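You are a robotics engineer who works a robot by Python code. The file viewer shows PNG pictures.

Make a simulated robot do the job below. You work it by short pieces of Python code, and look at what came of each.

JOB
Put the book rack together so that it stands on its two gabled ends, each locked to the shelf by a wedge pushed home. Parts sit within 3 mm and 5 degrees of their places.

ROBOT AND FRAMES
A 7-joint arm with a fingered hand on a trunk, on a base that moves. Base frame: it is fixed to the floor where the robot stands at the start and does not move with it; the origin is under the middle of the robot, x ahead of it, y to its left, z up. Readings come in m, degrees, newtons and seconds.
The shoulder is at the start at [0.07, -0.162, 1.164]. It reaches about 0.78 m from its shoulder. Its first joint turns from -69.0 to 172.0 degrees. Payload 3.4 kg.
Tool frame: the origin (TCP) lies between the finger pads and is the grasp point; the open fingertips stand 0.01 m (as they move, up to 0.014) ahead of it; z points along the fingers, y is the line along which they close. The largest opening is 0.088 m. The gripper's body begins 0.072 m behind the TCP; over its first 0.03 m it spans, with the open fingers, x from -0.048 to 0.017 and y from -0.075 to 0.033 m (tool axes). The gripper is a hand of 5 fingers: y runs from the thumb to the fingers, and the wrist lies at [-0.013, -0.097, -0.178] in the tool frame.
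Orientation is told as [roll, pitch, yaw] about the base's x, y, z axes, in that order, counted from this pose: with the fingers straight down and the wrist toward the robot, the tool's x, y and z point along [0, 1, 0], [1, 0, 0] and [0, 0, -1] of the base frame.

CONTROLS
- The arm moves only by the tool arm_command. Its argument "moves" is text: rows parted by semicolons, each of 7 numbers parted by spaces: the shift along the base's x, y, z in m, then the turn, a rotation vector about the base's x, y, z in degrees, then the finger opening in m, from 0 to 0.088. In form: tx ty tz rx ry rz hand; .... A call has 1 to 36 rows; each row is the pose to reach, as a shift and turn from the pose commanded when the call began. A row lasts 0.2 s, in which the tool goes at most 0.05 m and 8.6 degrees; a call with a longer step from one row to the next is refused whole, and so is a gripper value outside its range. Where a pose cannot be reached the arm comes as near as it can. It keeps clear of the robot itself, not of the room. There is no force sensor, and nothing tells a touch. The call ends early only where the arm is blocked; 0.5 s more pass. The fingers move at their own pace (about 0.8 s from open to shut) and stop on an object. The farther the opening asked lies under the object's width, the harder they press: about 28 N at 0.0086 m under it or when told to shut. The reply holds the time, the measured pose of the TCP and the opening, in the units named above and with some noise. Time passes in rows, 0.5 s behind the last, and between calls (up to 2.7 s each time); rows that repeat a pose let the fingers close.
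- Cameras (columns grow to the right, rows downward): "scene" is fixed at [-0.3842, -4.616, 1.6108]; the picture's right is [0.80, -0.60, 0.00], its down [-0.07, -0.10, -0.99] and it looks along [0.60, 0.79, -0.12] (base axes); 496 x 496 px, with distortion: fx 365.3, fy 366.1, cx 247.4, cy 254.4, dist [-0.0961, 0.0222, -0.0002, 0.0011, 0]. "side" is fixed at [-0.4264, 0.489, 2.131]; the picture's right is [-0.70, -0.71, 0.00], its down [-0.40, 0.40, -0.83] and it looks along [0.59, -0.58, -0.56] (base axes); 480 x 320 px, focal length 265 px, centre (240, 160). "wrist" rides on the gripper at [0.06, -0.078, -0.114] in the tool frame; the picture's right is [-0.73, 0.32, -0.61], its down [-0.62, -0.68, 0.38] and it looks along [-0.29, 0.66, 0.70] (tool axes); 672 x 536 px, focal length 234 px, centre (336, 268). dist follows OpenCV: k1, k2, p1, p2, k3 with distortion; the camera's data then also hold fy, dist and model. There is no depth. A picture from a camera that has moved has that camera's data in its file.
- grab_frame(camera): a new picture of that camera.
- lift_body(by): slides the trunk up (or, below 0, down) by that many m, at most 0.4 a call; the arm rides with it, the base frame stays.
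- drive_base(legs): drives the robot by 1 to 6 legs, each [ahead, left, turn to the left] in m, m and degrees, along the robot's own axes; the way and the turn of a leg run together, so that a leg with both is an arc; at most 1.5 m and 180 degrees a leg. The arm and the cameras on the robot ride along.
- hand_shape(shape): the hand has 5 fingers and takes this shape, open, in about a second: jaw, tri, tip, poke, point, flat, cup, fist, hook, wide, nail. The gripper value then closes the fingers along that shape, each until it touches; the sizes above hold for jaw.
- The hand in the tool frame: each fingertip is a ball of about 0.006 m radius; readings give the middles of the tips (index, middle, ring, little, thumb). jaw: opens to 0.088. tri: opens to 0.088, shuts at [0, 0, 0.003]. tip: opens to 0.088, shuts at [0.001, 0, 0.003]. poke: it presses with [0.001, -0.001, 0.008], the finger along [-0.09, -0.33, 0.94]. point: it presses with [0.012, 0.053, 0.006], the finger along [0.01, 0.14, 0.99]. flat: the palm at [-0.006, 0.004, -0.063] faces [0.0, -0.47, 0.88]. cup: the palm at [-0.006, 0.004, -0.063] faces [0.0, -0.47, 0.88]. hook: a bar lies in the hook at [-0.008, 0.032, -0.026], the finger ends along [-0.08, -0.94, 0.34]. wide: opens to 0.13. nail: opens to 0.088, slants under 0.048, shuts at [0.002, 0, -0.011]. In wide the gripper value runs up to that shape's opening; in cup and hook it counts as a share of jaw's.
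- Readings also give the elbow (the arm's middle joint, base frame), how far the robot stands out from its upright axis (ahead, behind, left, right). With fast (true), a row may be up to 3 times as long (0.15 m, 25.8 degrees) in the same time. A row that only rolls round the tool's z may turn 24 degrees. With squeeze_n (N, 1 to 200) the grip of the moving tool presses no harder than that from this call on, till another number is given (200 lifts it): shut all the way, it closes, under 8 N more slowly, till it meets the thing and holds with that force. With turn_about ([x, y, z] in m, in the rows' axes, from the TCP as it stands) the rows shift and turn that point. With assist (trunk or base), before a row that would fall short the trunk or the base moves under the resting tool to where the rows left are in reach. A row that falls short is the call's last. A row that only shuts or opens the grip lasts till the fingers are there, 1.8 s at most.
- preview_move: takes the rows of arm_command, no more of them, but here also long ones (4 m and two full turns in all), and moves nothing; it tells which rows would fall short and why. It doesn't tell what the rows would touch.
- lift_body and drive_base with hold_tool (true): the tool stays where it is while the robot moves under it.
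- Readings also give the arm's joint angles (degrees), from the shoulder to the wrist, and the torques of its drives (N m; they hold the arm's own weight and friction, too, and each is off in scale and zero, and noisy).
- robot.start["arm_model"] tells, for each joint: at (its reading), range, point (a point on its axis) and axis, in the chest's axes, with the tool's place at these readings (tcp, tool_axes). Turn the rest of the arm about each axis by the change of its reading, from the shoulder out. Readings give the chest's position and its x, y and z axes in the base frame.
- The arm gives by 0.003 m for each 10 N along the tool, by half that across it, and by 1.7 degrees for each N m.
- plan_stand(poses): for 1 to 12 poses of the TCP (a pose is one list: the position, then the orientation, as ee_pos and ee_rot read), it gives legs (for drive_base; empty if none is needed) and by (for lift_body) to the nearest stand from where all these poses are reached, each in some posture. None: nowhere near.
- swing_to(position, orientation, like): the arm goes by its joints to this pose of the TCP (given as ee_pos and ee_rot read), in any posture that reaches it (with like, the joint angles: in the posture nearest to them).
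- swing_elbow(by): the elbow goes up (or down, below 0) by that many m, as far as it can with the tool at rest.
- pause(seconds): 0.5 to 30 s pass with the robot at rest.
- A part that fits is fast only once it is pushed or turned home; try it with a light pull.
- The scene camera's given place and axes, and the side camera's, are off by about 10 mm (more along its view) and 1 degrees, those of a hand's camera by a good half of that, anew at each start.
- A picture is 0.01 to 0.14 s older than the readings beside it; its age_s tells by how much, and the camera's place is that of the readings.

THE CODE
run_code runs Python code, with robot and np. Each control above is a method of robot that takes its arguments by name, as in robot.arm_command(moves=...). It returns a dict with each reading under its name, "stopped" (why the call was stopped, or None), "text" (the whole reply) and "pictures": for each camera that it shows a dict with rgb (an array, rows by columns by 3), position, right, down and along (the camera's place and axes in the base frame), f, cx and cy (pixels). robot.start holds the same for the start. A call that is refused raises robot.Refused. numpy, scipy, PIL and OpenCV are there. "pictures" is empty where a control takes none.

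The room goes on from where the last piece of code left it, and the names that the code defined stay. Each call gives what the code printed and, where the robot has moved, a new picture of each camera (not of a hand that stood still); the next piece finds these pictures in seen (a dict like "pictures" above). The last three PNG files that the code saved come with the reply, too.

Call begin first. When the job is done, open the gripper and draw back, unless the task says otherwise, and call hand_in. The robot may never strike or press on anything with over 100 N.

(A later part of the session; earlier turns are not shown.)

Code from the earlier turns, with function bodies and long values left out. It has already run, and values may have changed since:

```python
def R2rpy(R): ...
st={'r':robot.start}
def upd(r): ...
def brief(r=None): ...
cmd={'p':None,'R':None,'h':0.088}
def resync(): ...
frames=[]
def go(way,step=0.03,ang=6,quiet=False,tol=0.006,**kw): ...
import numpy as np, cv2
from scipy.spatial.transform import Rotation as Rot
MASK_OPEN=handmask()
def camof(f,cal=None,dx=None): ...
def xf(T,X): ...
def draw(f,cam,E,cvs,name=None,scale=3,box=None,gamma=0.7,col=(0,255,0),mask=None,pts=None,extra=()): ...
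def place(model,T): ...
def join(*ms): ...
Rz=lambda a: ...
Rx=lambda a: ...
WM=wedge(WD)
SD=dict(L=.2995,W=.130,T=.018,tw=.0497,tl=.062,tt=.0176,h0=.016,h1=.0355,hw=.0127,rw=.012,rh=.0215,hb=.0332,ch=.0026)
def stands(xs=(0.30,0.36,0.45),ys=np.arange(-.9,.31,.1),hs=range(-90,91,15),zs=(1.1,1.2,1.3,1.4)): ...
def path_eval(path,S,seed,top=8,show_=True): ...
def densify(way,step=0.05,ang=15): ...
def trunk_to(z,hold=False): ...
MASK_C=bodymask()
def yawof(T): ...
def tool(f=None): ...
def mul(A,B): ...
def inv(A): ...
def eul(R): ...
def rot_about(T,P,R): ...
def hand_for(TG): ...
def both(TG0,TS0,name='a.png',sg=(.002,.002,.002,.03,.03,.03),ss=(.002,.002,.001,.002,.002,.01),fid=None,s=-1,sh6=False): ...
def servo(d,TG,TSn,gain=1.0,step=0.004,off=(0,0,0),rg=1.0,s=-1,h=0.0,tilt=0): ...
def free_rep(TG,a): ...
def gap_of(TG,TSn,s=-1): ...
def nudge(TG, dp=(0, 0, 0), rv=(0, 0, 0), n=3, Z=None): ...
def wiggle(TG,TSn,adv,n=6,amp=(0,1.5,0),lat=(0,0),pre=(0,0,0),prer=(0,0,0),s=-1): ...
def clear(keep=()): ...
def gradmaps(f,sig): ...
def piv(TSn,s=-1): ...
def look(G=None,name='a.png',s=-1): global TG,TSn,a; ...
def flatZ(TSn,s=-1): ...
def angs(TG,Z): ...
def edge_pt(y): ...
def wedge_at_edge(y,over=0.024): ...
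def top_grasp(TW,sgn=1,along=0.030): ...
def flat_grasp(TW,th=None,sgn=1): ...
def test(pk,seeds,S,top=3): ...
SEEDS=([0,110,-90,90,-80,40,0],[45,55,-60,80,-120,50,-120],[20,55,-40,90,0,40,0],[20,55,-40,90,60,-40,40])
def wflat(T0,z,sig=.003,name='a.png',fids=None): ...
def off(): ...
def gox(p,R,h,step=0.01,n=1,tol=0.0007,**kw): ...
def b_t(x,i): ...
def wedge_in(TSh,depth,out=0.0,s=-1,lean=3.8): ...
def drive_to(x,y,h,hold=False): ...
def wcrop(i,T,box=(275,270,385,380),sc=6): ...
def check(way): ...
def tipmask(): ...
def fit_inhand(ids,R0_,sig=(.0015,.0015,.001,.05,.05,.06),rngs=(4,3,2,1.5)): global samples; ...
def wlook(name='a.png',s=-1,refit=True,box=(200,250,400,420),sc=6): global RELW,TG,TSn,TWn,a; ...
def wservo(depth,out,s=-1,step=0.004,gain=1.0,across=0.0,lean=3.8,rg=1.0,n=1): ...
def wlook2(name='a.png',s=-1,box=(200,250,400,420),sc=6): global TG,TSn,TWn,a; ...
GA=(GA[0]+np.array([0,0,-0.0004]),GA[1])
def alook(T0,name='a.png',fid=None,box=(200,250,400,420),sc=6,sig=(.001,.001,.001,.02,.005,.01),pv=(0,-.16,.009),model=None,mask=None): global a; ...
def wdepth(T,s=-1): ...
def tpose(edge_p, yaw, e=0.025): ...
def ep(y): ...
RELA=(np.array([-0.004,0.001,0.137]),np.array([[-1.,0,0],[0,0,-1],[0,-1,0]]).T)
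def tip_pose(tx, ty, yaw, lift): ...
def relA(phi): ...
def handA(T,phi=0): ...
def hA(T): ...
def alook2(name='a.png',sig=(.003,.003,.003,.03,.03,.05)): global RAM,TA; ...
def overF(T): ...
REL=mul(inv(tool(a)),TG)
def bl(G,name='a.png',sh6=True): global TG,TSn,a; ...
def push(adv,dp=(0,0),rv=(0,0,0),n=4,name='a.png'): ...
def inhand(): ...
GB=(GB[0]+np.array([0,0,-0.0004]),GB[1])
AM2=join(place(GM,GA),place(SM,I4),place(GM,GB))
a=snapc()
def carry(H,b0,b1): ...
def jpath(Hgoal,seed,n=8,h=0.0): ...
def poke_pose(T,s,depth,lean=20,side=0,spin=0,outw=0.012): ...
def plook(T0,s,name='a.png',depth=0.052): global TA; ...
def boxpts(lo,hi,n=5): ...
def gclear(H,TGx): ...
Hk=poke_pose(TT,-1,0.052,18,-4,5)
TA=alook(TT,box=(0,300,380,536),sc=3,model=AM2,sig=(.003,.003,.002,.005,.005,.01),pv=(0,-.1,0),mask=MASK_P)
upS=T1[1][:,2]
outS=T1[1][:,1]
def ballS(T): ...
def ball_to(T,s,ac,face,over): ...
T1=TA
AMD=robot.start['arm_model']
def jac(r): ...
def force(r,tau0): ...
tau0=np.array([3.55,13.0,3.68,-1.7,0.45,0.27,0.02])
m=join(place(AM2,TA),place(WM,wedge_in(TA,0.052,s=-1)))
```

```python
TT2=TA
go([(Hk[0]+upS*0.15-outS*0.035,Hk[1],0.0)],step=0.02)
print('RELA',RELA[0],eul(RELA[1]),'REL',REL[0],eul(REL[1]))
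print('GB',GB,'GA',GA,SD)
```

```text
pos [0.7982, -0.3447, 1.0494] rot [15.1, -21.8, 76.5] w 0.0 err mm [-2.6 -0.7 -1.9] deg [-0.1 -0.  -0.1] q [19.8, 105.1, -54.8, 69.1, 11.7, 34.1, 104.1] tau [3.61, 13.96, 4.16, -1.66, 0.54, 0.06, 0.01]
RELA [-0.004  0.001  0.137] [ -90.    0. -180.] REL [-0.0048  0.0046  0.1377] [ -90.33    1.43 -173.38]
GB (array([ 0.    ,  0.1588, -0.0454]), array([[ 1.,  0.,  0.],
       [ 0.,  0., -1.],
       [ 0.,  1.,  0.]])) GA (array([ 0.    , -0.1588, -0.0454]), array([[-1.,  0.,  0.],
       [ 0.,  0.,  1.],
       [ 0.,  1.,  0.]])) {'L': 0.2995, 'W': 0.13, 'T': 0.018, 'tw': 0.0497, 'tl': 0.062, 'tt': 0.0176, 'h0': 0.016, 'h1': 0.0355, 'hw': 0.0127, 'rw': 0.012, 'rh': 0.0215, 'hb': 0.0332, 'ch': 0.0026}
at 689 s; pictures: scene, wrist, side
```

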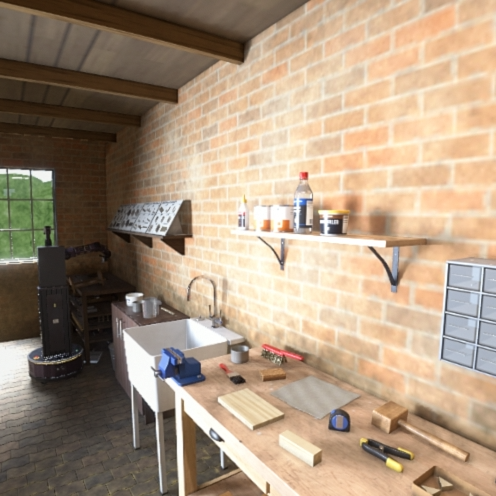

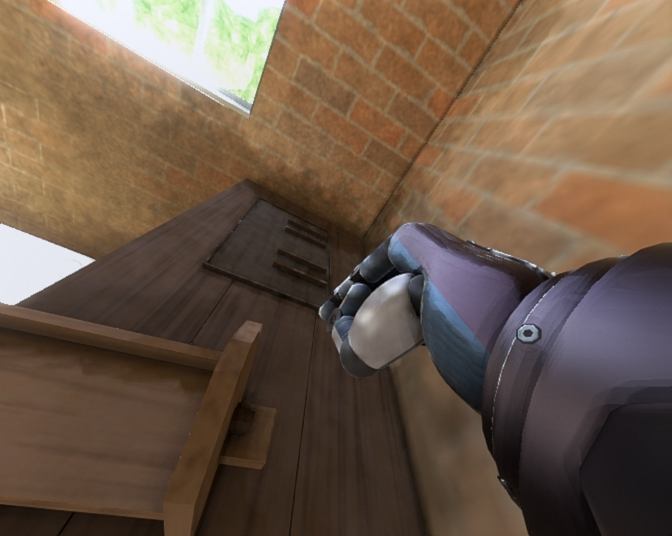

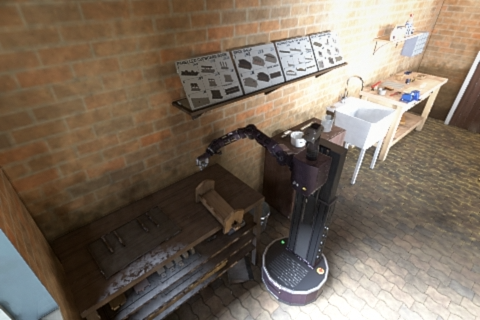

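```python
REL2=(np.array([-.004,0.0,.137]),Rx(-90))
def rack_at(T,tilt,adv,lat=0):
    # pivot on A's outer bottom edge; tilt as eul x (negative = B low)
    P_=xf(T,np.array([0,-.1678,-.0454]));ax=Rz(yawof(T[1]))[:,0] if False else np.array([T[1][0,0],T[1][1,0],0]);ax/=np.linalg.norm(ax)
    Tn=rot_about(T,P_,Rot.from_rotvec(ax*np.radians(tilt-eul(T[1])[0])).as_matrix())
    fw=-np.cross([0,0,1.],ax)
    return (Tn[0]+fw*adv+ax*lat,Tn[1])
for t_,ad in [(-9.5,0),(0,0),(2,0),(2,.13),(0,.13)]:
    T_=rack_at(TT2,t_,ad);print(t_,ad,np.round(T_[0],3),eul(T_[1]),'A feet',np.round(xf(T_,np.array([[0,-.1678,-.0454],[0,-.1498,-.0454]])),4).tolist(),'B feet',np.round(xf(T_,np.array([[0,.1678,-.0454],[0,.1498,-.0454]])),4).tolist(),'edge',ep(-0.33))
S=stands(xs=(0.33,0.38,0.44),ys=np.arange(-.8,.31,.1),hs=range(-90,91,15),zs=(1.2,1.3,1.4,1.45))
S=S[np.hypot(S[:,0]-.414,S[:,1]+.502)>0.32]
for nm,RL in (('thumb in',RELA),('thumb out',REL2)):
    Hs=[mul(mul(rack_at(TT2,t_,ad),GB),inv(RL)) for t_,ad in [(-9.5,0),(2,0),(2,.13),(0,.13)]]
    way=[(Hs[0][0]+[0,0,.09],Hs[0][1])]+Hs+[(Hs[-1][0]+[0,0,.09],Hs[-1][1])]
    print(nm,[np.round(h[0],3).tolist() for h in Hs],R2rpy(Hs[0][1]))
    test(densify(way,0.06),SEEDS,S,2)
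```

```text
-9.5 0 [ 0.619 -0.332  0.82 ] [-9.5  -0.06 87.1 ] A feet [[0.7917, -0.3405, 0.8032], [0.774, -0.3396, 0.8002]] B feet [[0.4611, -0.3237, 0.7478], [0.4789, -0.3246, 0.7507]] edge [ 0.5022 -0.33    0.8   ]
0 0 [ 0.624 -0.332  0.849] [ 0.   -0.06 87.09] A feet [[0.7917, -0.3405, 0.8032], [0.7737, -0.3396, 0.8032]] B feet [[0.4566, -0.3234, 0.8032], [0.4745, -0.3244, 0.8032]] edge [ 0.5022 -0.33    0.8   ]
2 0 [ 0.626 -0.332  0.854] [ 2.   -0.06 87.09] A feet [[0.7917, -0.3405, 0.8032], [0.7738, -0.3396, 0.8038]] B feet [[0.4568, -0.3235, 0.8149], [0.4747, -0.3244, 0.8143]] edge [ 0.5022 -0.33    0.8   ]
2 0.13 [ 0.756 -0.339  0.854] [ 2.   -0.06 87.09] A feet [[0.9216, -0.347, 0.8032], [0.9036, -0.3461, 0.8038]] B feet [[0.5866, -0.33, 0.8149], [0.6046, -0.3309, 0.8143]] edge [ 0.5022 -0.33    0.8   ]
0 0.13 [ 0.754 -0.339  0.849] [ 0.   -0.06 87.09] A feet [[0.9216, -0.347, 0.8032], [0.9036, -0.3461, 0.8032]] B feet [[0.5864, -0.33, 0.8032], [0.6044, -0.3309, 0.8032]] edge [ 0.5022 -0.33    0.8   ]
thumb in [[0.448, -0.327, 0.885], [0.471, -0.328, 0.951], [0.601, -0.335, 0.951], [0.596, -0.335, 0.94]] [ -0.0594   9.4981 177.0909]
[ 0.18 -0.2  60.    1.45] margin 25 elbow z 1.32 [  -6.   86.  -84.  119. -123.   14.   98.] [  4.  96. -78.  94. -39.  48.  18.]
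[ 0.12 -0.3  75.    1.4 ] margin 21 elbow z 1.33 [ -4.  98. -83. 123. -78.   8.  69.] [ -5. 104. -76.  90. -15.  53.   7.]
[ 0.19 -0.1  60.    1.4 ] margin 26 elbow z 1.32 [  -1.   95. -108.  118.   72.    5. -107.] [ -1. 105. -91.  92. -19.  48. -11.]
[ 0.19 -0.1  60.    1.45] margin 25 elbow z 1.32 [   0.   86. -109.  109.   69.    6. -100.] [  0.  96. -93.  84. -20.  48. -10.]
[ 0.18 -0.2  75.    1.45] margin 29 elbow z 1.32 [ -17.   84.  -91.  115.  107.   12. -126.] [ -8.  96. -95.  90.   4.  43. -20.]
[ 0.19 -0.1  60.    1.45] margin 27 elbow z 1.32 [-26.  86. -82. 109.  58.   4. -90.] [  0.  96. -92.  84. -20.  48. -10.]
[ 0.18 -0.2  75.    1.45] margin 29 elbow z 1.32 [ -18.   84.  -90.  115.  107.   11. -126.] [ -8.  96. -95.  90.   4.  43. -20.]
[ 0.19 -0.1  75.    1.4 ] margin 23 elbow z 1.29 [ -26.   84. -105.  111.   82.   31. -110.] [ -23.   96. -104.   84.   26.   54.  -49.]
thumb out [[0.448, -0.319, 0.884], [0.471, -0.32, 0.951], [0.601, -0.327, 0.951], [0.596, -0.327, 0.94]] [ 0.0594 -9.4981 -2.9091]
[  0.2   0.2 -15.    1.3] margin 40 elbow z 1.23 [ 29.  98. -74. 103.  25.   4.  59.] [ 67.  75. -79.  85.  88. -41.  -4.]
[  0.15   0.1  -15.     1.4 ] margin 40 elbow z 1.22 [ -4.  72. -38. 104.  10. -17.  58.] [ 56.  60. -78.  85.  59. -35.  24.]
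[ 0.16  0.3  15.    1.2 ] margin 20 elbow z 1.23 [  23.  117. -110.   72. -123.  -52. -122.] [ -28.  114.  -65.   45. -133.  -56.  -85.]
[ 0.09  0.2  15.    1.2 ] margin 18 elbow z 1.26 [  29.  125.  -93.  100. -122.  -23. -131.] [ -28.  129.  -53.   72. -133.  -36.  -86.]
[  0.15   0.1  -15.     1.45] margin 39 elbow z 1.23 [-13.  55. -20.  94.  39. -18.  12.] [ 35.  51. -52.  77.  54. -39.  11.]
[  0.2    0.1  -15.     1.45] margin 39 elbow z 1.24 [-27.  55. -10.  99.  42. -15.   7.] [ 22.  56. -41.  88.  50. -40.  13.]
[  0.2    0.1  -15.     1.45] margin 43 elbow z 1.24 [-23.  63. -21.  99.  11. -10.  45.] [ 40.  62. -70.  88.  50. -30.  28.]
[  0.15   0.1  -15.     1.4 ] margin 40 elbow z 1.22 [ -9.  70. -31. 104.  17. -18.  48.] [ 51.  59. -71.  85.  58. -38.  22.]
at 689 s; pictures: none, as the robot has not moved
```

```python
def rack_at(T,tilt,adv,lat=0):
    ax=np.array([T[1][0,0],T[1][1,0],0]);ax/=np.linalg.norm(ax)
    P_=xf(T,np.array([0,-.1498,-.0454]));Tn=rot_about(T,P_,Rot.from_rotvec(ax*np.radians(min(tilt,0)-eul(T[1])[0])).as_matrix())
    if tilt>0: Tn=rot_about(Tn,xf(Tn,np.array([0,-.1678,-.0454])),Rot.from_rotvec(ax*np.radians(tilt)).as_matrix())
    return (Tn[0]-np.cross([0,0,1.],ax)*adv+ax*lat,Tn[1])
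def hB(T): return mul(mul(T,GB),inv(REL2))
Hs=[hB(rack_at(TT2,t_,ad)) for t_,ad in [(-9.5,0),(2,0),(2,.13),(0,.13)]]
way=[(Hs[0][0]+[0,0,.16],Hs[0][1])]+Hs+[(Hs[-1][0]+[0,0,.09],Hs[-1][1])]
S=np.array([[x,y,h,z] for x in (.14,.17) for y in (0.05,.1,.15) for h in (-25,-15,-5) for z in (1.36,1.42)])
sc,Qs=path_eval(densify(way,0.06),S,[-4,80,-40,104,10,-5,65],6)
drive_to(0.08,-0.735,88.7);trunk_to(1.33)
r=upd(robot.hand_shape(shape='jaw'));brief();print(r['width'])
```

```text
[  0.14   0.15 -25.     1.36] margin 37 elbow z 1.22 [ 51.  77. -77. 107.  57. -23.  23.] [ 71.  46. -89.  70.  79. -36.   4.]
[  0.14   0.1  -25.     1.42] margin 35 elbow z 1.22 [ 36.  71. -71. 109.  28. -25.  46.] [ 65.  42. -93.  72.  65. -30.  20.]
[  0.14   0.15 -15.     1.36] margin 34 elbow z 1.22 [  1.  92. -37. 110.  38. -13.  47.] [ 61.  61. -78.  78.  75. -37.   7.]
[  0.17   0.15 -25.     1.36] margin 33 elbow z 1.22 [ 41.  82. -69. 111.  56. -21.  23.] [ 68.  52. -87.  78.  75. -37.   8.]
[  0.14   0.1  -15.     1.42] margin 32 elbow z 1.23 [  3.  81. -43. 112.  12. -21.  64.] [ 59.  57. -87.  80.  60. -30.  26.]
[  0.17   0.1  -25.     1.42] margin 31 elbow z 1.22 [ 27.  75. -65. 113.  24. -23.  49.] [ 62.  48. -89.  80.  59. -32.  24.]
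t 690.2 pos [0.6982, -0.3451, 1.052] rot [15.0, -21.9, 76.5] w 0.0 stopped None 
  q [20.0, 105.3, -54.9, 69.4, 11.8, 34.0, 104.0] tau [2.61, 12.76, 4.54, -2.38, 0.37, 0.06, 0.07] elbow [0.5453, -0.6823, 1.2737] base [0.0792, -0.7396, 88.7]
t 692.2 pos [0.6992, -0.3449, 1.1697] rot [15.1, -21.8, 76.5] w 0.0 stopped None 
  q [20.2, 105.2, -55.2, 69.4, 11.8, 34.0, 104.0] tau [2.68, 13.89, 4.66, -1.81, 0.39, 0.01, 0.07] elbow [0.5477, -0.6837, 1.3893] base [0.0791, -0.7396, 88.7]
t 693.1 pos [0.6988, -0.3464, 1.17] rot [15.1, -21.8, 76.5] w 0.0788 stopped None 
  q [20.1, 105.3, -55.1, 69.5, 11.8, 34.0, 104.0] tau [3.31, 13.61, 4.33, -2.13, 0.46, 0.01, 0.03] elbow [0.5477, -0.6837, 1.3893] base [0.0791, -0.7396, 88.7]
0.0788
at 693 s; pictures: scene, wrist, side
```

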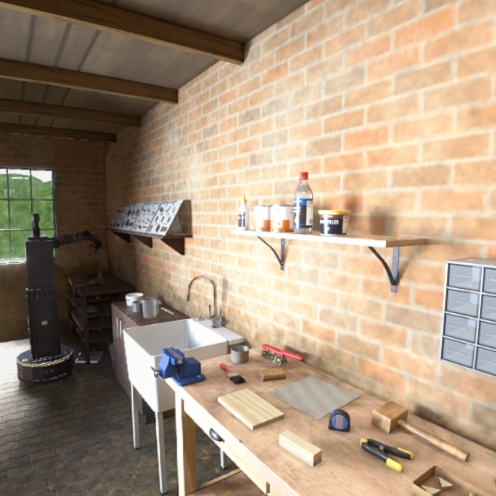

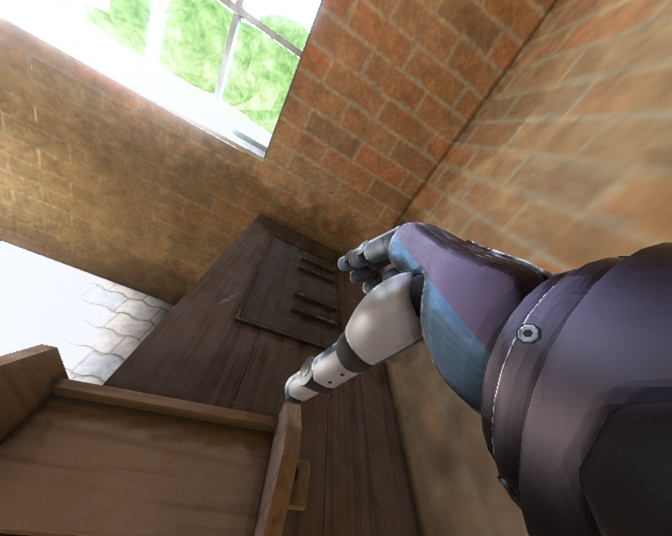

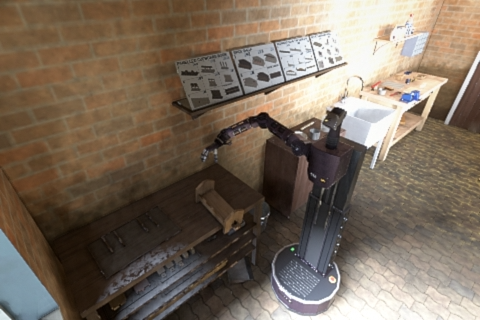

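```python
resync();cmd['h']=0.06
b0=np.array([0.14,0.12,-15.]);b1=np.array(st['r']['robot x, y, heading'])
Hg=carry((Hs[0][0]+[0,0,.20],Hs[0][1]),b0,b1);print(Hg[0],R2rpy(Hg[1]))
way=jpath(Hg,[3,90,-43,112,20,-10,60],h=0.06)
check(way)
```

```text
[ 0.4329 -0.3367  1.0844] [  0.0594  -9.4981 100.7909]
goal q [  4. 103. -35. 122.  39. -17.  57.] [0.]
[[0.665, -0.33, 1.163], [0.636, -0.315, 1.152], [0.604, -0.305, 1.14], [0.571, -0.3, 1.128], [0.537, -0.3, 1.116], [0.502, -0.306, 1.105], [0.467, -0.319, 1.094], [0.433, -0.337, 1.084]]
[ 0.08 -0.74 88.7   1.33] margin 22 elbow z 1.38 [ 20. 103. -53.  66.   8.  36. 107.] [-11. 111. -27. 122.   8. -13.  92.]
[[ 20. 103. -53.  66.   8.  36. 107.]
 [ 24. 104. -55.  76.   9.  27. 102.]
 [ 24. 103. -55.  83.   8.  21. 100.]
 [ 24. 103. -53.  89.   7.  14.  99.]
 [ 20. 103. -50.  96.   4.   8.  99.]
 [ 13. 103. -44. 102.   3.   2. 100.]
 [  4. 105. -37. 109.   3.  -3.  99.]
 [ -4. 108. -32. 116.   5.  -8.  96.]
 [-11. 111. -27. 122.   8. -13.  92.]]
every row is in reach
at 693 s; pictures: scene, wrist, side
```

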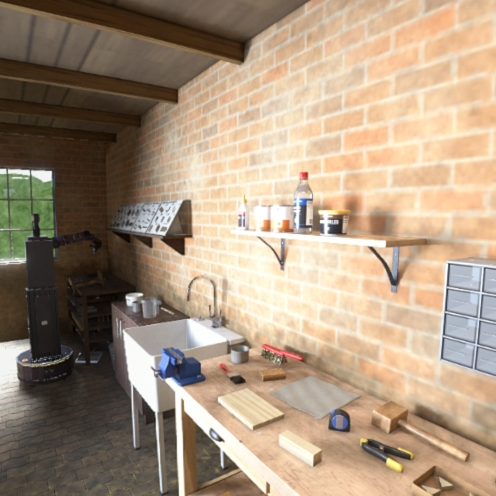

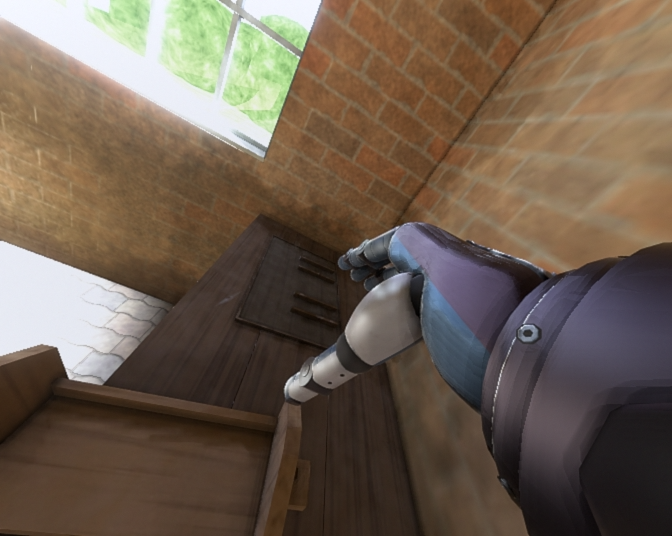

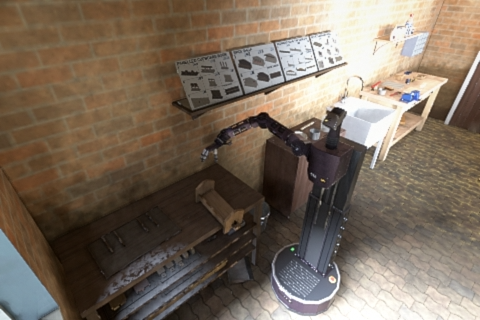

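```python
go(way,step=0.04,ang=8)
trunk_to(1.39)
drive_to(0.08,-0.2,88.7)
drive_to(0.08,-0.2,-15)
drive_to(0.14,0.12,-15)
```

```text
pos [0.4317, -0.3349, 1.0837] rot [0.2, -9.6, 101.1] w 0.061 err mm [-1.2  1.8 -0.7] deg [0.1 0.2 0.3] q [-8.3, 110.1, -28.3, 124.0, 11.9, -14.3, 88.3] tau [4.89, 10.12, 4.12, -0.42, -0.08, 0.07, 0.05]
t 697.3 pos [0.4337, -0.3351, 1.1462] rot [0.2, -9.6, 101.0] w 0.061 stopped None 
  q [-9.1, 110.6, -28.0, 124.0, 9.3, -14.2, 91.2] tau [5.38, 10.3, 3.83, 0.0, -0.02, 0.02, 0.1] elbow [0.5397, -0.6322, 1.4809] base [0.0791, -0.7396, 88.7]
t 700.4 pos [0.4316, 0.2054, 1.1449] rot [0.2, -9.5, 101.2] w 0.061 stopped None 
  q [-8.6, 110.6, -28.6, 124.2, 9.2, -14.2, 91.3] tau [4.5, 9.89, 4.11, 0.07, -0.02, -0.07, 0.05] elbow [0.5377, -0.0974, 1.4803] base [0.0841, -0.1997, 89.2]
t 705.4 pos [0.3768, -0.6404, 1.1467] rot [0.1, -9.6, -3.4] w 0.061 stopped None 
  q [-8.9, 110.6, -28.3, 124.1, 9.2, -14.2, 91.2] tau [4.46, 10.24, 4.28, -0.28, -0.06, -0.02, 0.05] elbow [0.0579, -0.6683, 1.482] base [0.0765, -0.1992, -15.8]
t 708.3 pos [0.448, -0.3151, 1.1463] rot [0.2, -9.6, -2.7] w 0.061 stopped None 
  q [-8.9, 110.6, -28.3, 124.1, 9.3, -14.1, 91.2] tau [4.7, 9.95, 4.2, 0.1, -0.02, -0.08, 0.04] elbow [0.131, -0.3465, 1.4837] base [0.1384, 0.1234, -14.8]
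at 708 s; pictures: scene, wrist, side
```

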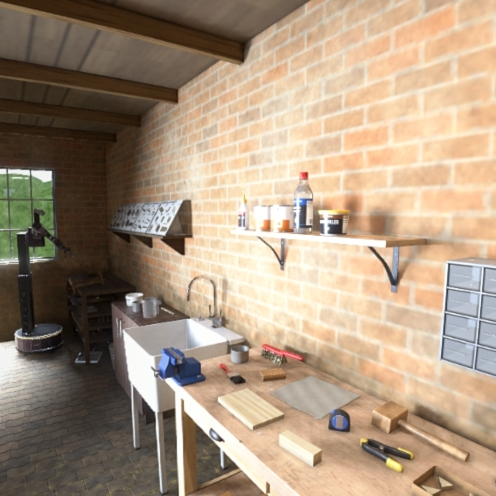

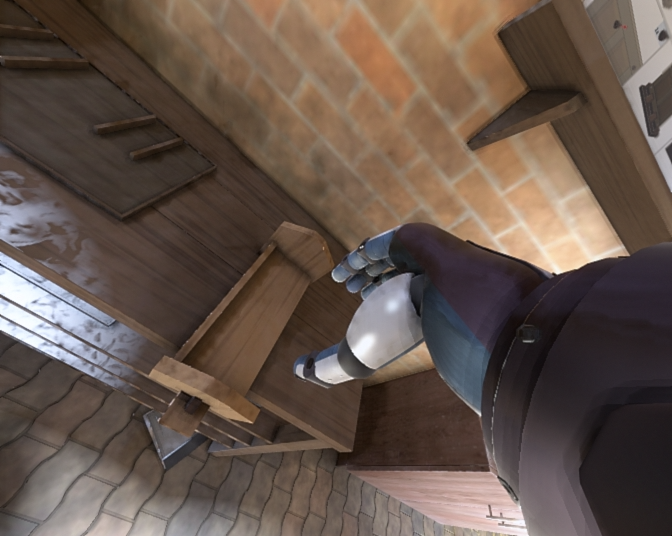

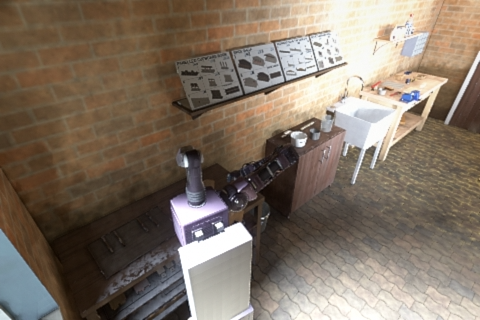

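```python
upS=TT2[1][:,2];H0=hB(TT2)
way=[(H0[0]+upS*0.14,H0[1],0.055),(H0[0]+upS*0.075,H0[1],0.055)]
check(way+[(H0[0],H0[1],0.055)]+[(h[0],h[1],0) for h in Hs[1:]])
go(way,step=0.03)
TB=alook(TT2,'a.png',model=AM2,mask=MASK_OPEN,pv=(0,.16,.05),sig=(.002,.002,.002,.01,.01,.01),box=(60,150,420,536),sc=2.7)
```

```text
[  0.14   0.12 -14.8    1.39] margin 21 elbow z 1.23 [ -7. 109. -29. 123.  17. -13.  82.] [ 58.  50. -96.  62.  78. -17.  10.]
[[  -7.  109.  -29.  123.   17.  -13.   82.]
 [  -4.   93.  -38.  116.    8.  -15.   78.]
 [  -1.   81.  -44.  106.    1.  -14.   74.]
 [   4.   68.  -48.   91.    0.   -9.   67.]
 [  29.   69.  -76.   88.   14.  -12.   63.]
 [  58.   64. -100.   84.   50.  -18.   38.]
 [  62.   49. -100.   62.   81.  -19.    9.]]
every row is in reach
pos [0.4348, -0.3177, 0.9581] rot [0.0, -9.6, -2.6] w 0.0551 err mm [-0.5  0.9 -0.2] deg [-0.1 -0.1  0.3] q [-2.7, 73.6, -40.5, 100.4, 7.2, -12.5, 62.1] tau [3.57, 9.96, 4.41, 2.11, -0.13, 0.21, 0.08]
assembly [ 0.6204 -0.3315  0.82  ] [-9.59  0.22 87.01] px 0.11 n 461
at 710 s; pictures: scene, wrist, side, a.png
```

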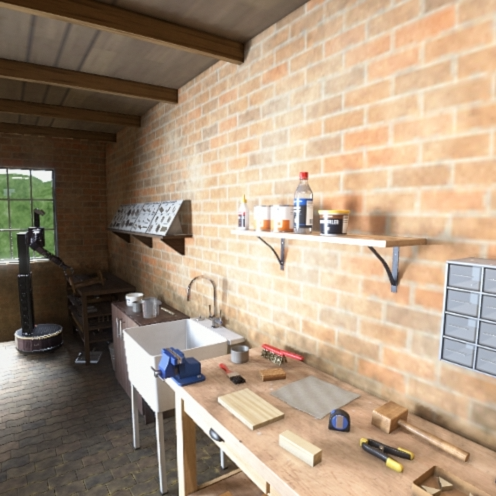

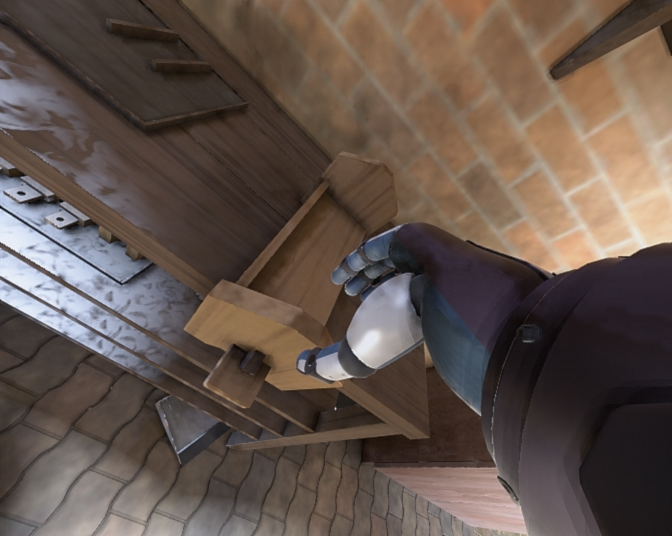

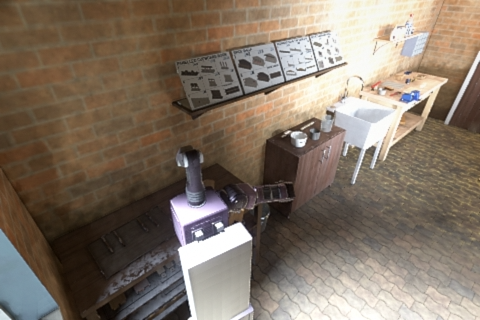

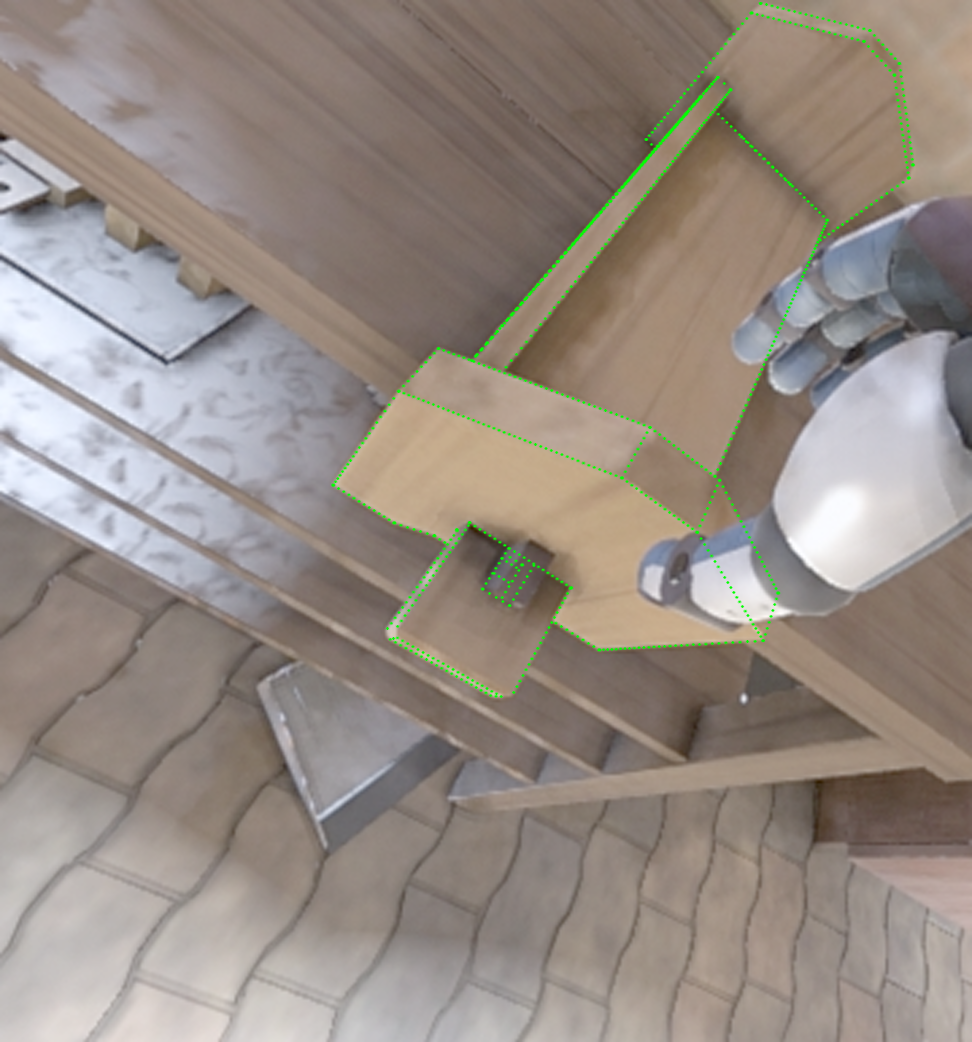

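```python
H0=hB(TB);upS=TB[1][:,2]
go([(H0[0]+upS*0.04,H0[1],0.05),(H0[0],H0[1],0.05)],step=0.012)
def Blook(T0,name='a.png',mask=MASK_OPEN,sig=(.002,.002,.002,.015,.015,.02)):
    global TB
    TB=alook(T0,name,model=AM2,mask=mask,pv=(0,.16,.09),sig=sig,box=(60,100,420,500),sc=2.6)
    G=mul(inv(tool(a)),mul(TB,GB));print('   gable in tool',np.round((xf(G,np.array([0,.137,0])))*1000,1),eul(G[1]),'w',st['r']['width'])
    f_=xf(TB,np.array([[-.075,-.159,-.0454],[.075,-.159,-.0454],[-.075,.159,-.0454],[.075,.159,-.0454]]));print('   feet A',np.round(f_[:2],4).tolist(),'B',np.round(f_[2:],4).tolist())
Blook(TB)
```

```text
pos [0.4475, -0.3172, 0.883] rot [-0.4, -9.8, -3.1] w 0.0506 err mm [-1.5  1.1 -0.8] deg [-0.2 -0.2 -0.2] q [3.7, 60.1, -45.9, 82.7, 5.1, -6.7, 56.0] tau [5.1, 9.1, 3.51, 1.77, 0.06, 0.37, 0.02]
assembly [ 0.6199 -0.3316  0.8206] [-9.68  0.19 86.97] px 0.28 n 482
   gable in tool [-4.7  0.  -0.5] [-89.86   0.24  -0.1 ] w 0.0506
   feet A [[0.7801, -0.4153, 0.8028], [0.788, -0.2655, 0.8023]] B [[0.467, -0.3989, 0.7493], [0.475, -0.2491, 0.7488]]
at 713 s; pictures: scene, wrist, side, a.png
```

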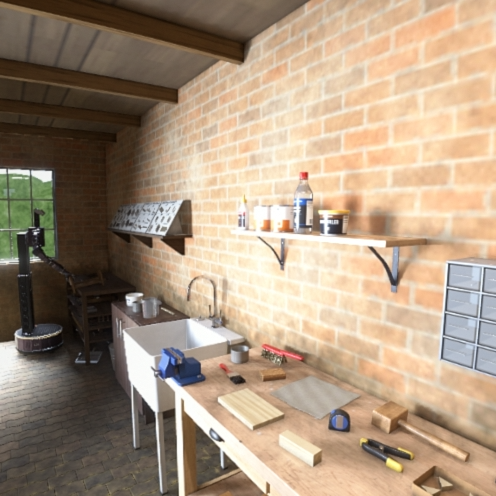

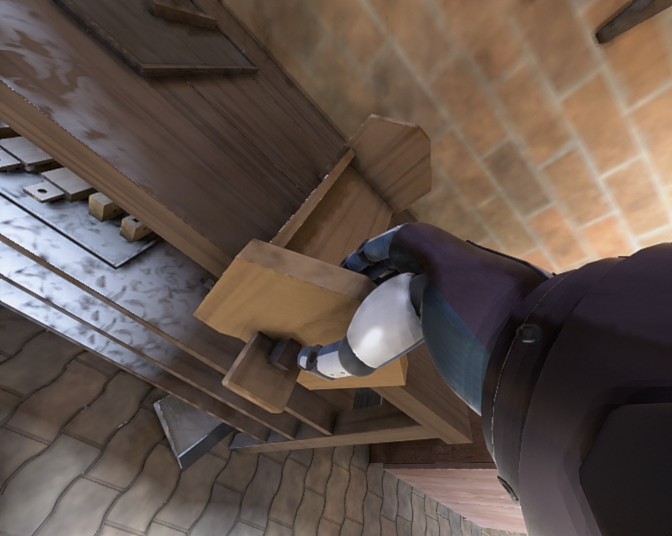

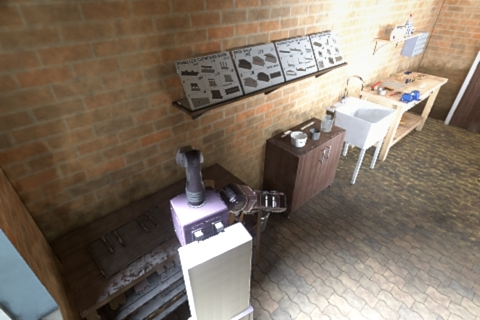

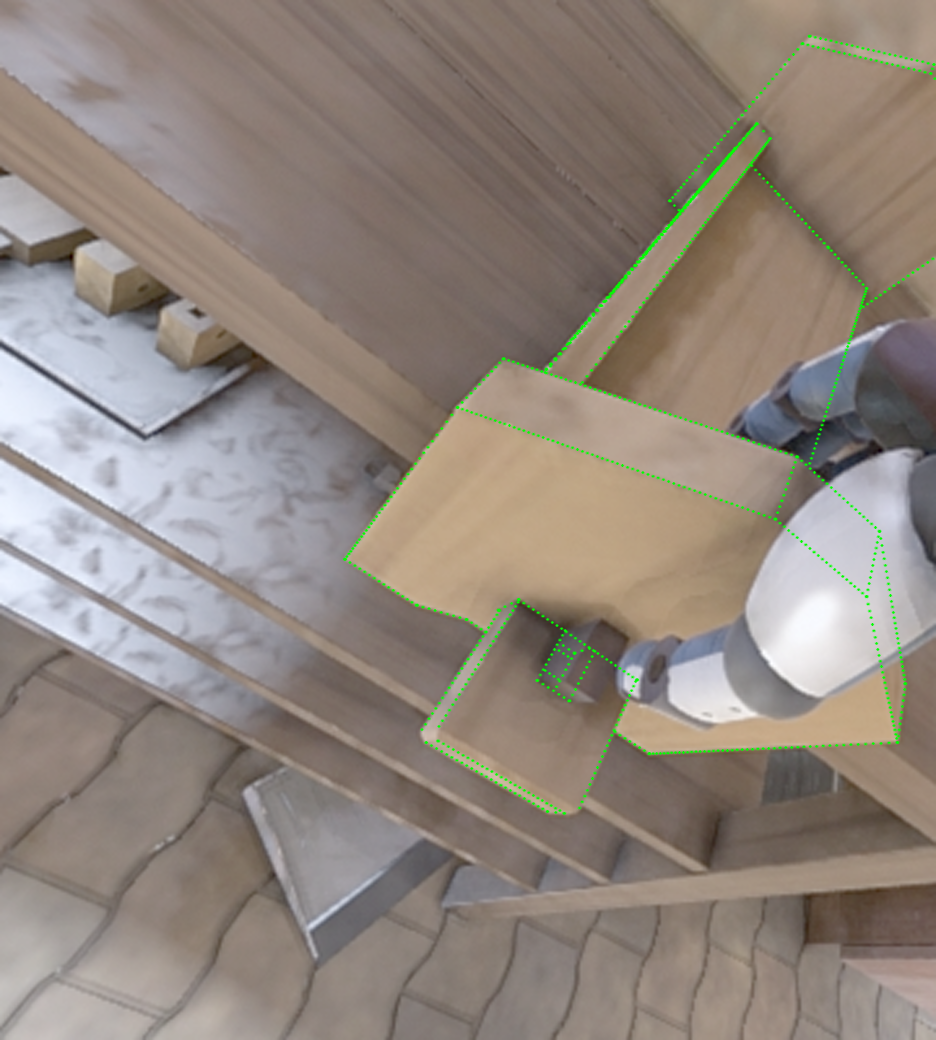

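```python
go([(cmd['p'],cmd['R'],0.03,2)],quiet=True)
go([(cmd['p'],cmd['R'],0.0,4)],squeeze_n=200)
print(st['r']['fingertips'])
Blook(TB)
```

```text
pos [0.448, -0.3169, 0.8829] rot [-0.3, -9.7, -2.6] w 0.01 err mm [-1.   1.4 -0.9] deg [-0.1 -0.1  0.3] q [4.2, 60.2, -46.6, 82.6, 5.2, -6.3, 55.9] tau [4.2, 10.64, 3.4, 0.76, 0.21, -0.09, 0.21]
[[0.0021, 0.0107, 0.003], [-0.0096, 0.0118, 0.0031], [-0.0232, 0.0123, 0.0009], [-0.0358, 0.011, -0.0097], [0.0004, -0.0129, 0.0021]]
assembly [ 0.6195 -0.3304  0.8194] [-9.61 -0.04 87.13] px 0.26 n 483
   gable in tool [-5.2 -0.6 -0.4] [-89.92   0.37   0.3 ] w 0.01
   feet A [[0.7798, -0.4136, 0.8011], [0.7874, -0.2638, 0.8012]] B [[0.4667, -0.3978, 0.748], [0.4742, -0.248, 0.7481]]
at 716 s; pictures: scene, wrist, side, a.png
```

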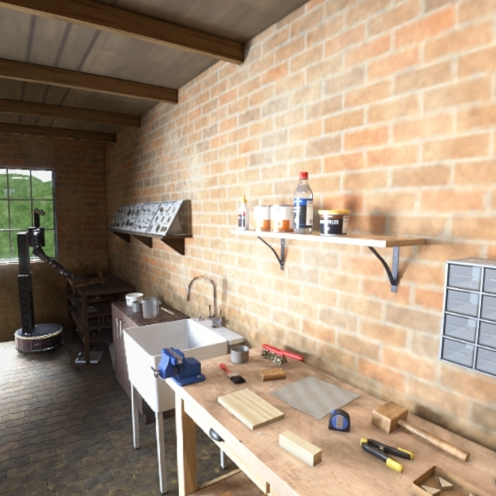

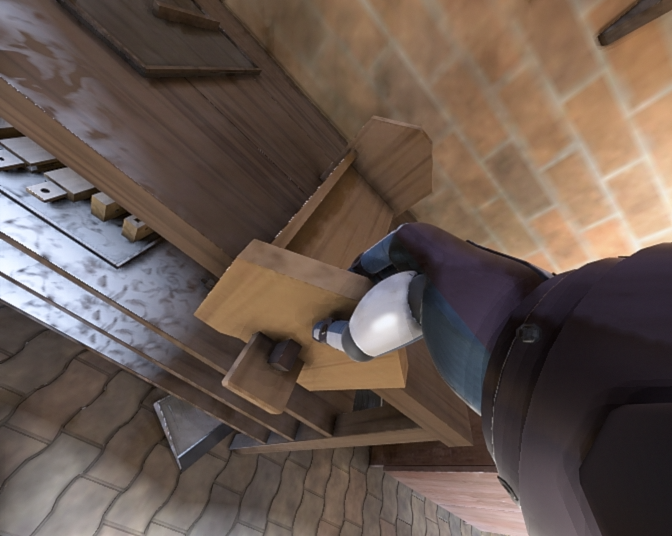

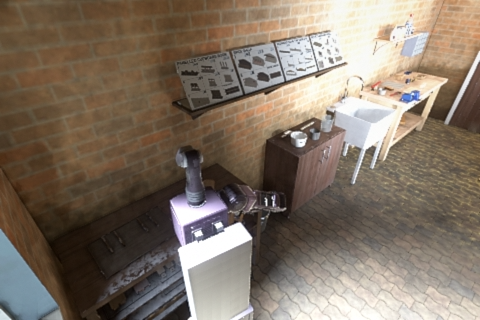

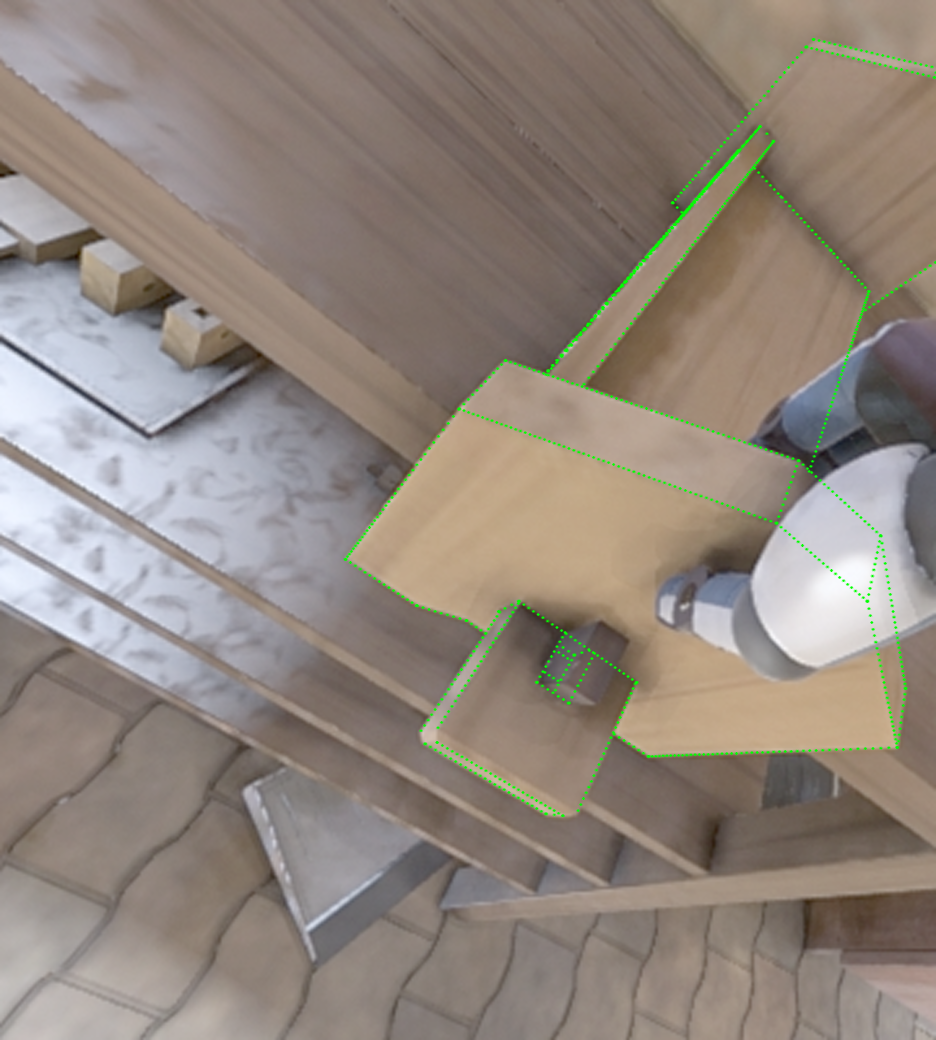

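```python
TB0=TB;HREL=mul(inv(TB0),(cmd['p'].copy(),cmd['R'].copy()))
def Hto(t_,ad,lat=0):
    T=rack_at(TB0,t_,ad,lat);H=mul(T,HREL);return (H[0],H[1],0.0)
go([Hto(t_,0) for t_ in (-8.6,-7.6,-6.6)],step=0.004)
Blook(rack_at(TB0,-6.9,0),mask=MASK_C,sig=(.003,.003,.003,.02,.02,.02))
```

```text
pos [0.4527, -0.3191, 0.901] rot [-0.6, -6.8, -2.8] w 0.0094 err mm [-1.2 -0.6  0.2] deg [-0.4 -0.2  0.1] q [11.4, 64.7, -55.2, 86.8, 11.4, -10.7, 55.7] tau [7.46, 11.25, 5.66, 1.85, 0.12, 0.37, 0.21]
assembly [ 0.6199 -0.3319  0.828 ] [-6.69  0.05 87.2 ] px 0.28 n 493
   gable in tool [-5.1 -1.  -0.1] [-89.91   0.52  -0.02] w 0.0094
   feet A [[0.7793, -0.4148, 0.8015], [0.7866, -0.265, 0.8013]] B [[0.4638, -0.3995, 0.7644], [0.4711, -0.2496, 0.7643]]
at 717 s; pictures: scene, wrist, side, a.png
```

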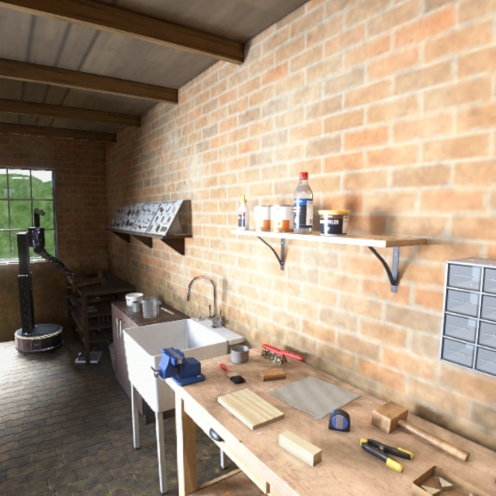

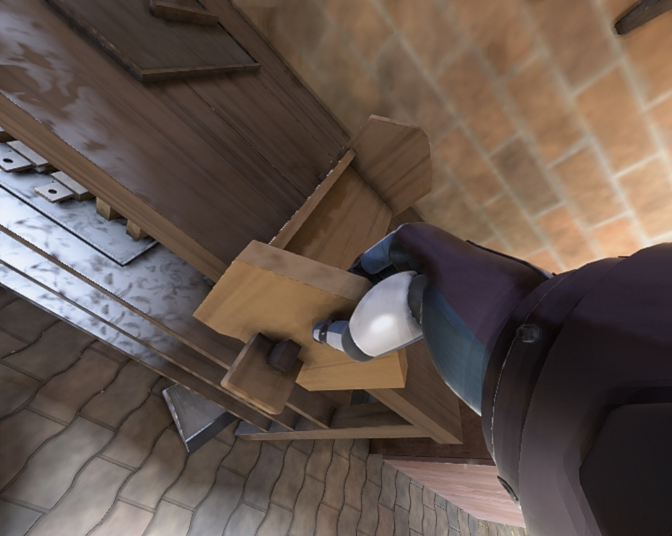

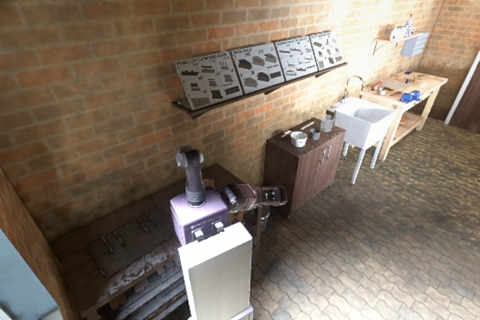

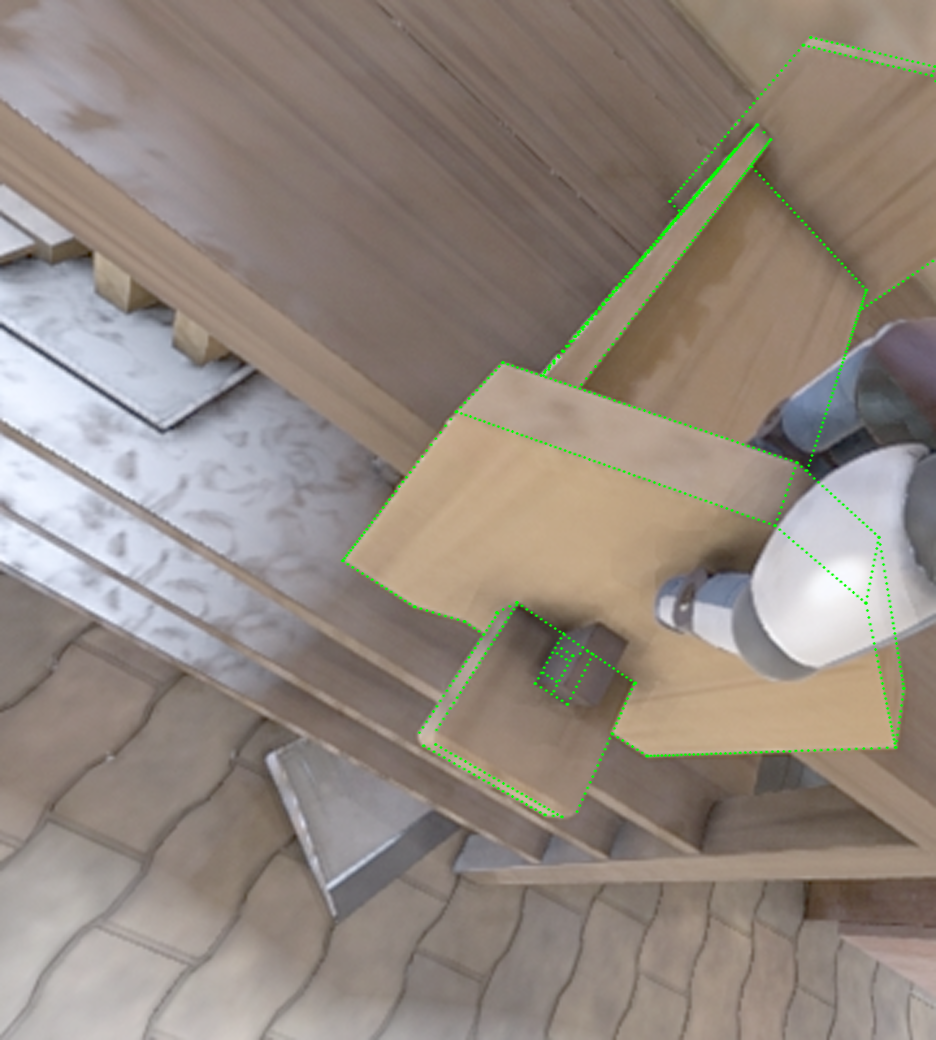

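```python
go([Hto(t_,0) for t_ in np.arange(-5.6,2.1,0.95)],step=0.006)
Blook(rack_at(TB0,1.9,0),mask=MASK_C,sig=(.003,.003,.003,.02,.02,.02))
check([Hto(2,.13),Hto(0,.13)])
```

```text
pos [0.4712, -0.3191, 0.9472] rot [-0.3, 2.4, -2.8] w 0.0091 err mm [-1.4  0.4 -1.2] deg [-0.   0.4  0.2] q [38.8, 70.5, -79.5, 93.5, 42.2, -22.3, 37.8] tau [8.94, 8.22, 6.11, 1.15, 0.03, 0.72, 0.21]
assembly [ 0.6258 -0.332   0.8501] [ 1.87 -0.21 87.07] px 0.29 n 499
   gable in tool [-5.2 -1.1  0.1] [-90.46   0.5    0.12] w 0.0091
   feet A [[0.7792, -0.4148, 0.7993], [0.7869, -0.265, 0.7999]] B [[0.4618, -0.3985, 0.8097], [0.4695, -0.2487, 0.8102]]
[  0.14   0.12 -14.8    1.39] margin 48 elbow z 1.25 [ 38.  70. -78.  92.  45. -22.  35.] [ 51.  50. -82.  63.  72. -22.   7.]
[[ 38.  70. -78.  92.  45. -22.  35.]
 [ 44.  64. -80.  84.  54. -24.  27.]
 [ 50.  57. -82.  75.  63. -25.  18.]
 [ 54.  49. -83.  63.  74. -26.   6.]
 [ 51.  50. -82.  63.  72. -22.   7.]]
every row is in reach
at 719 s; pictures: scene, wrist, side, a.png
```

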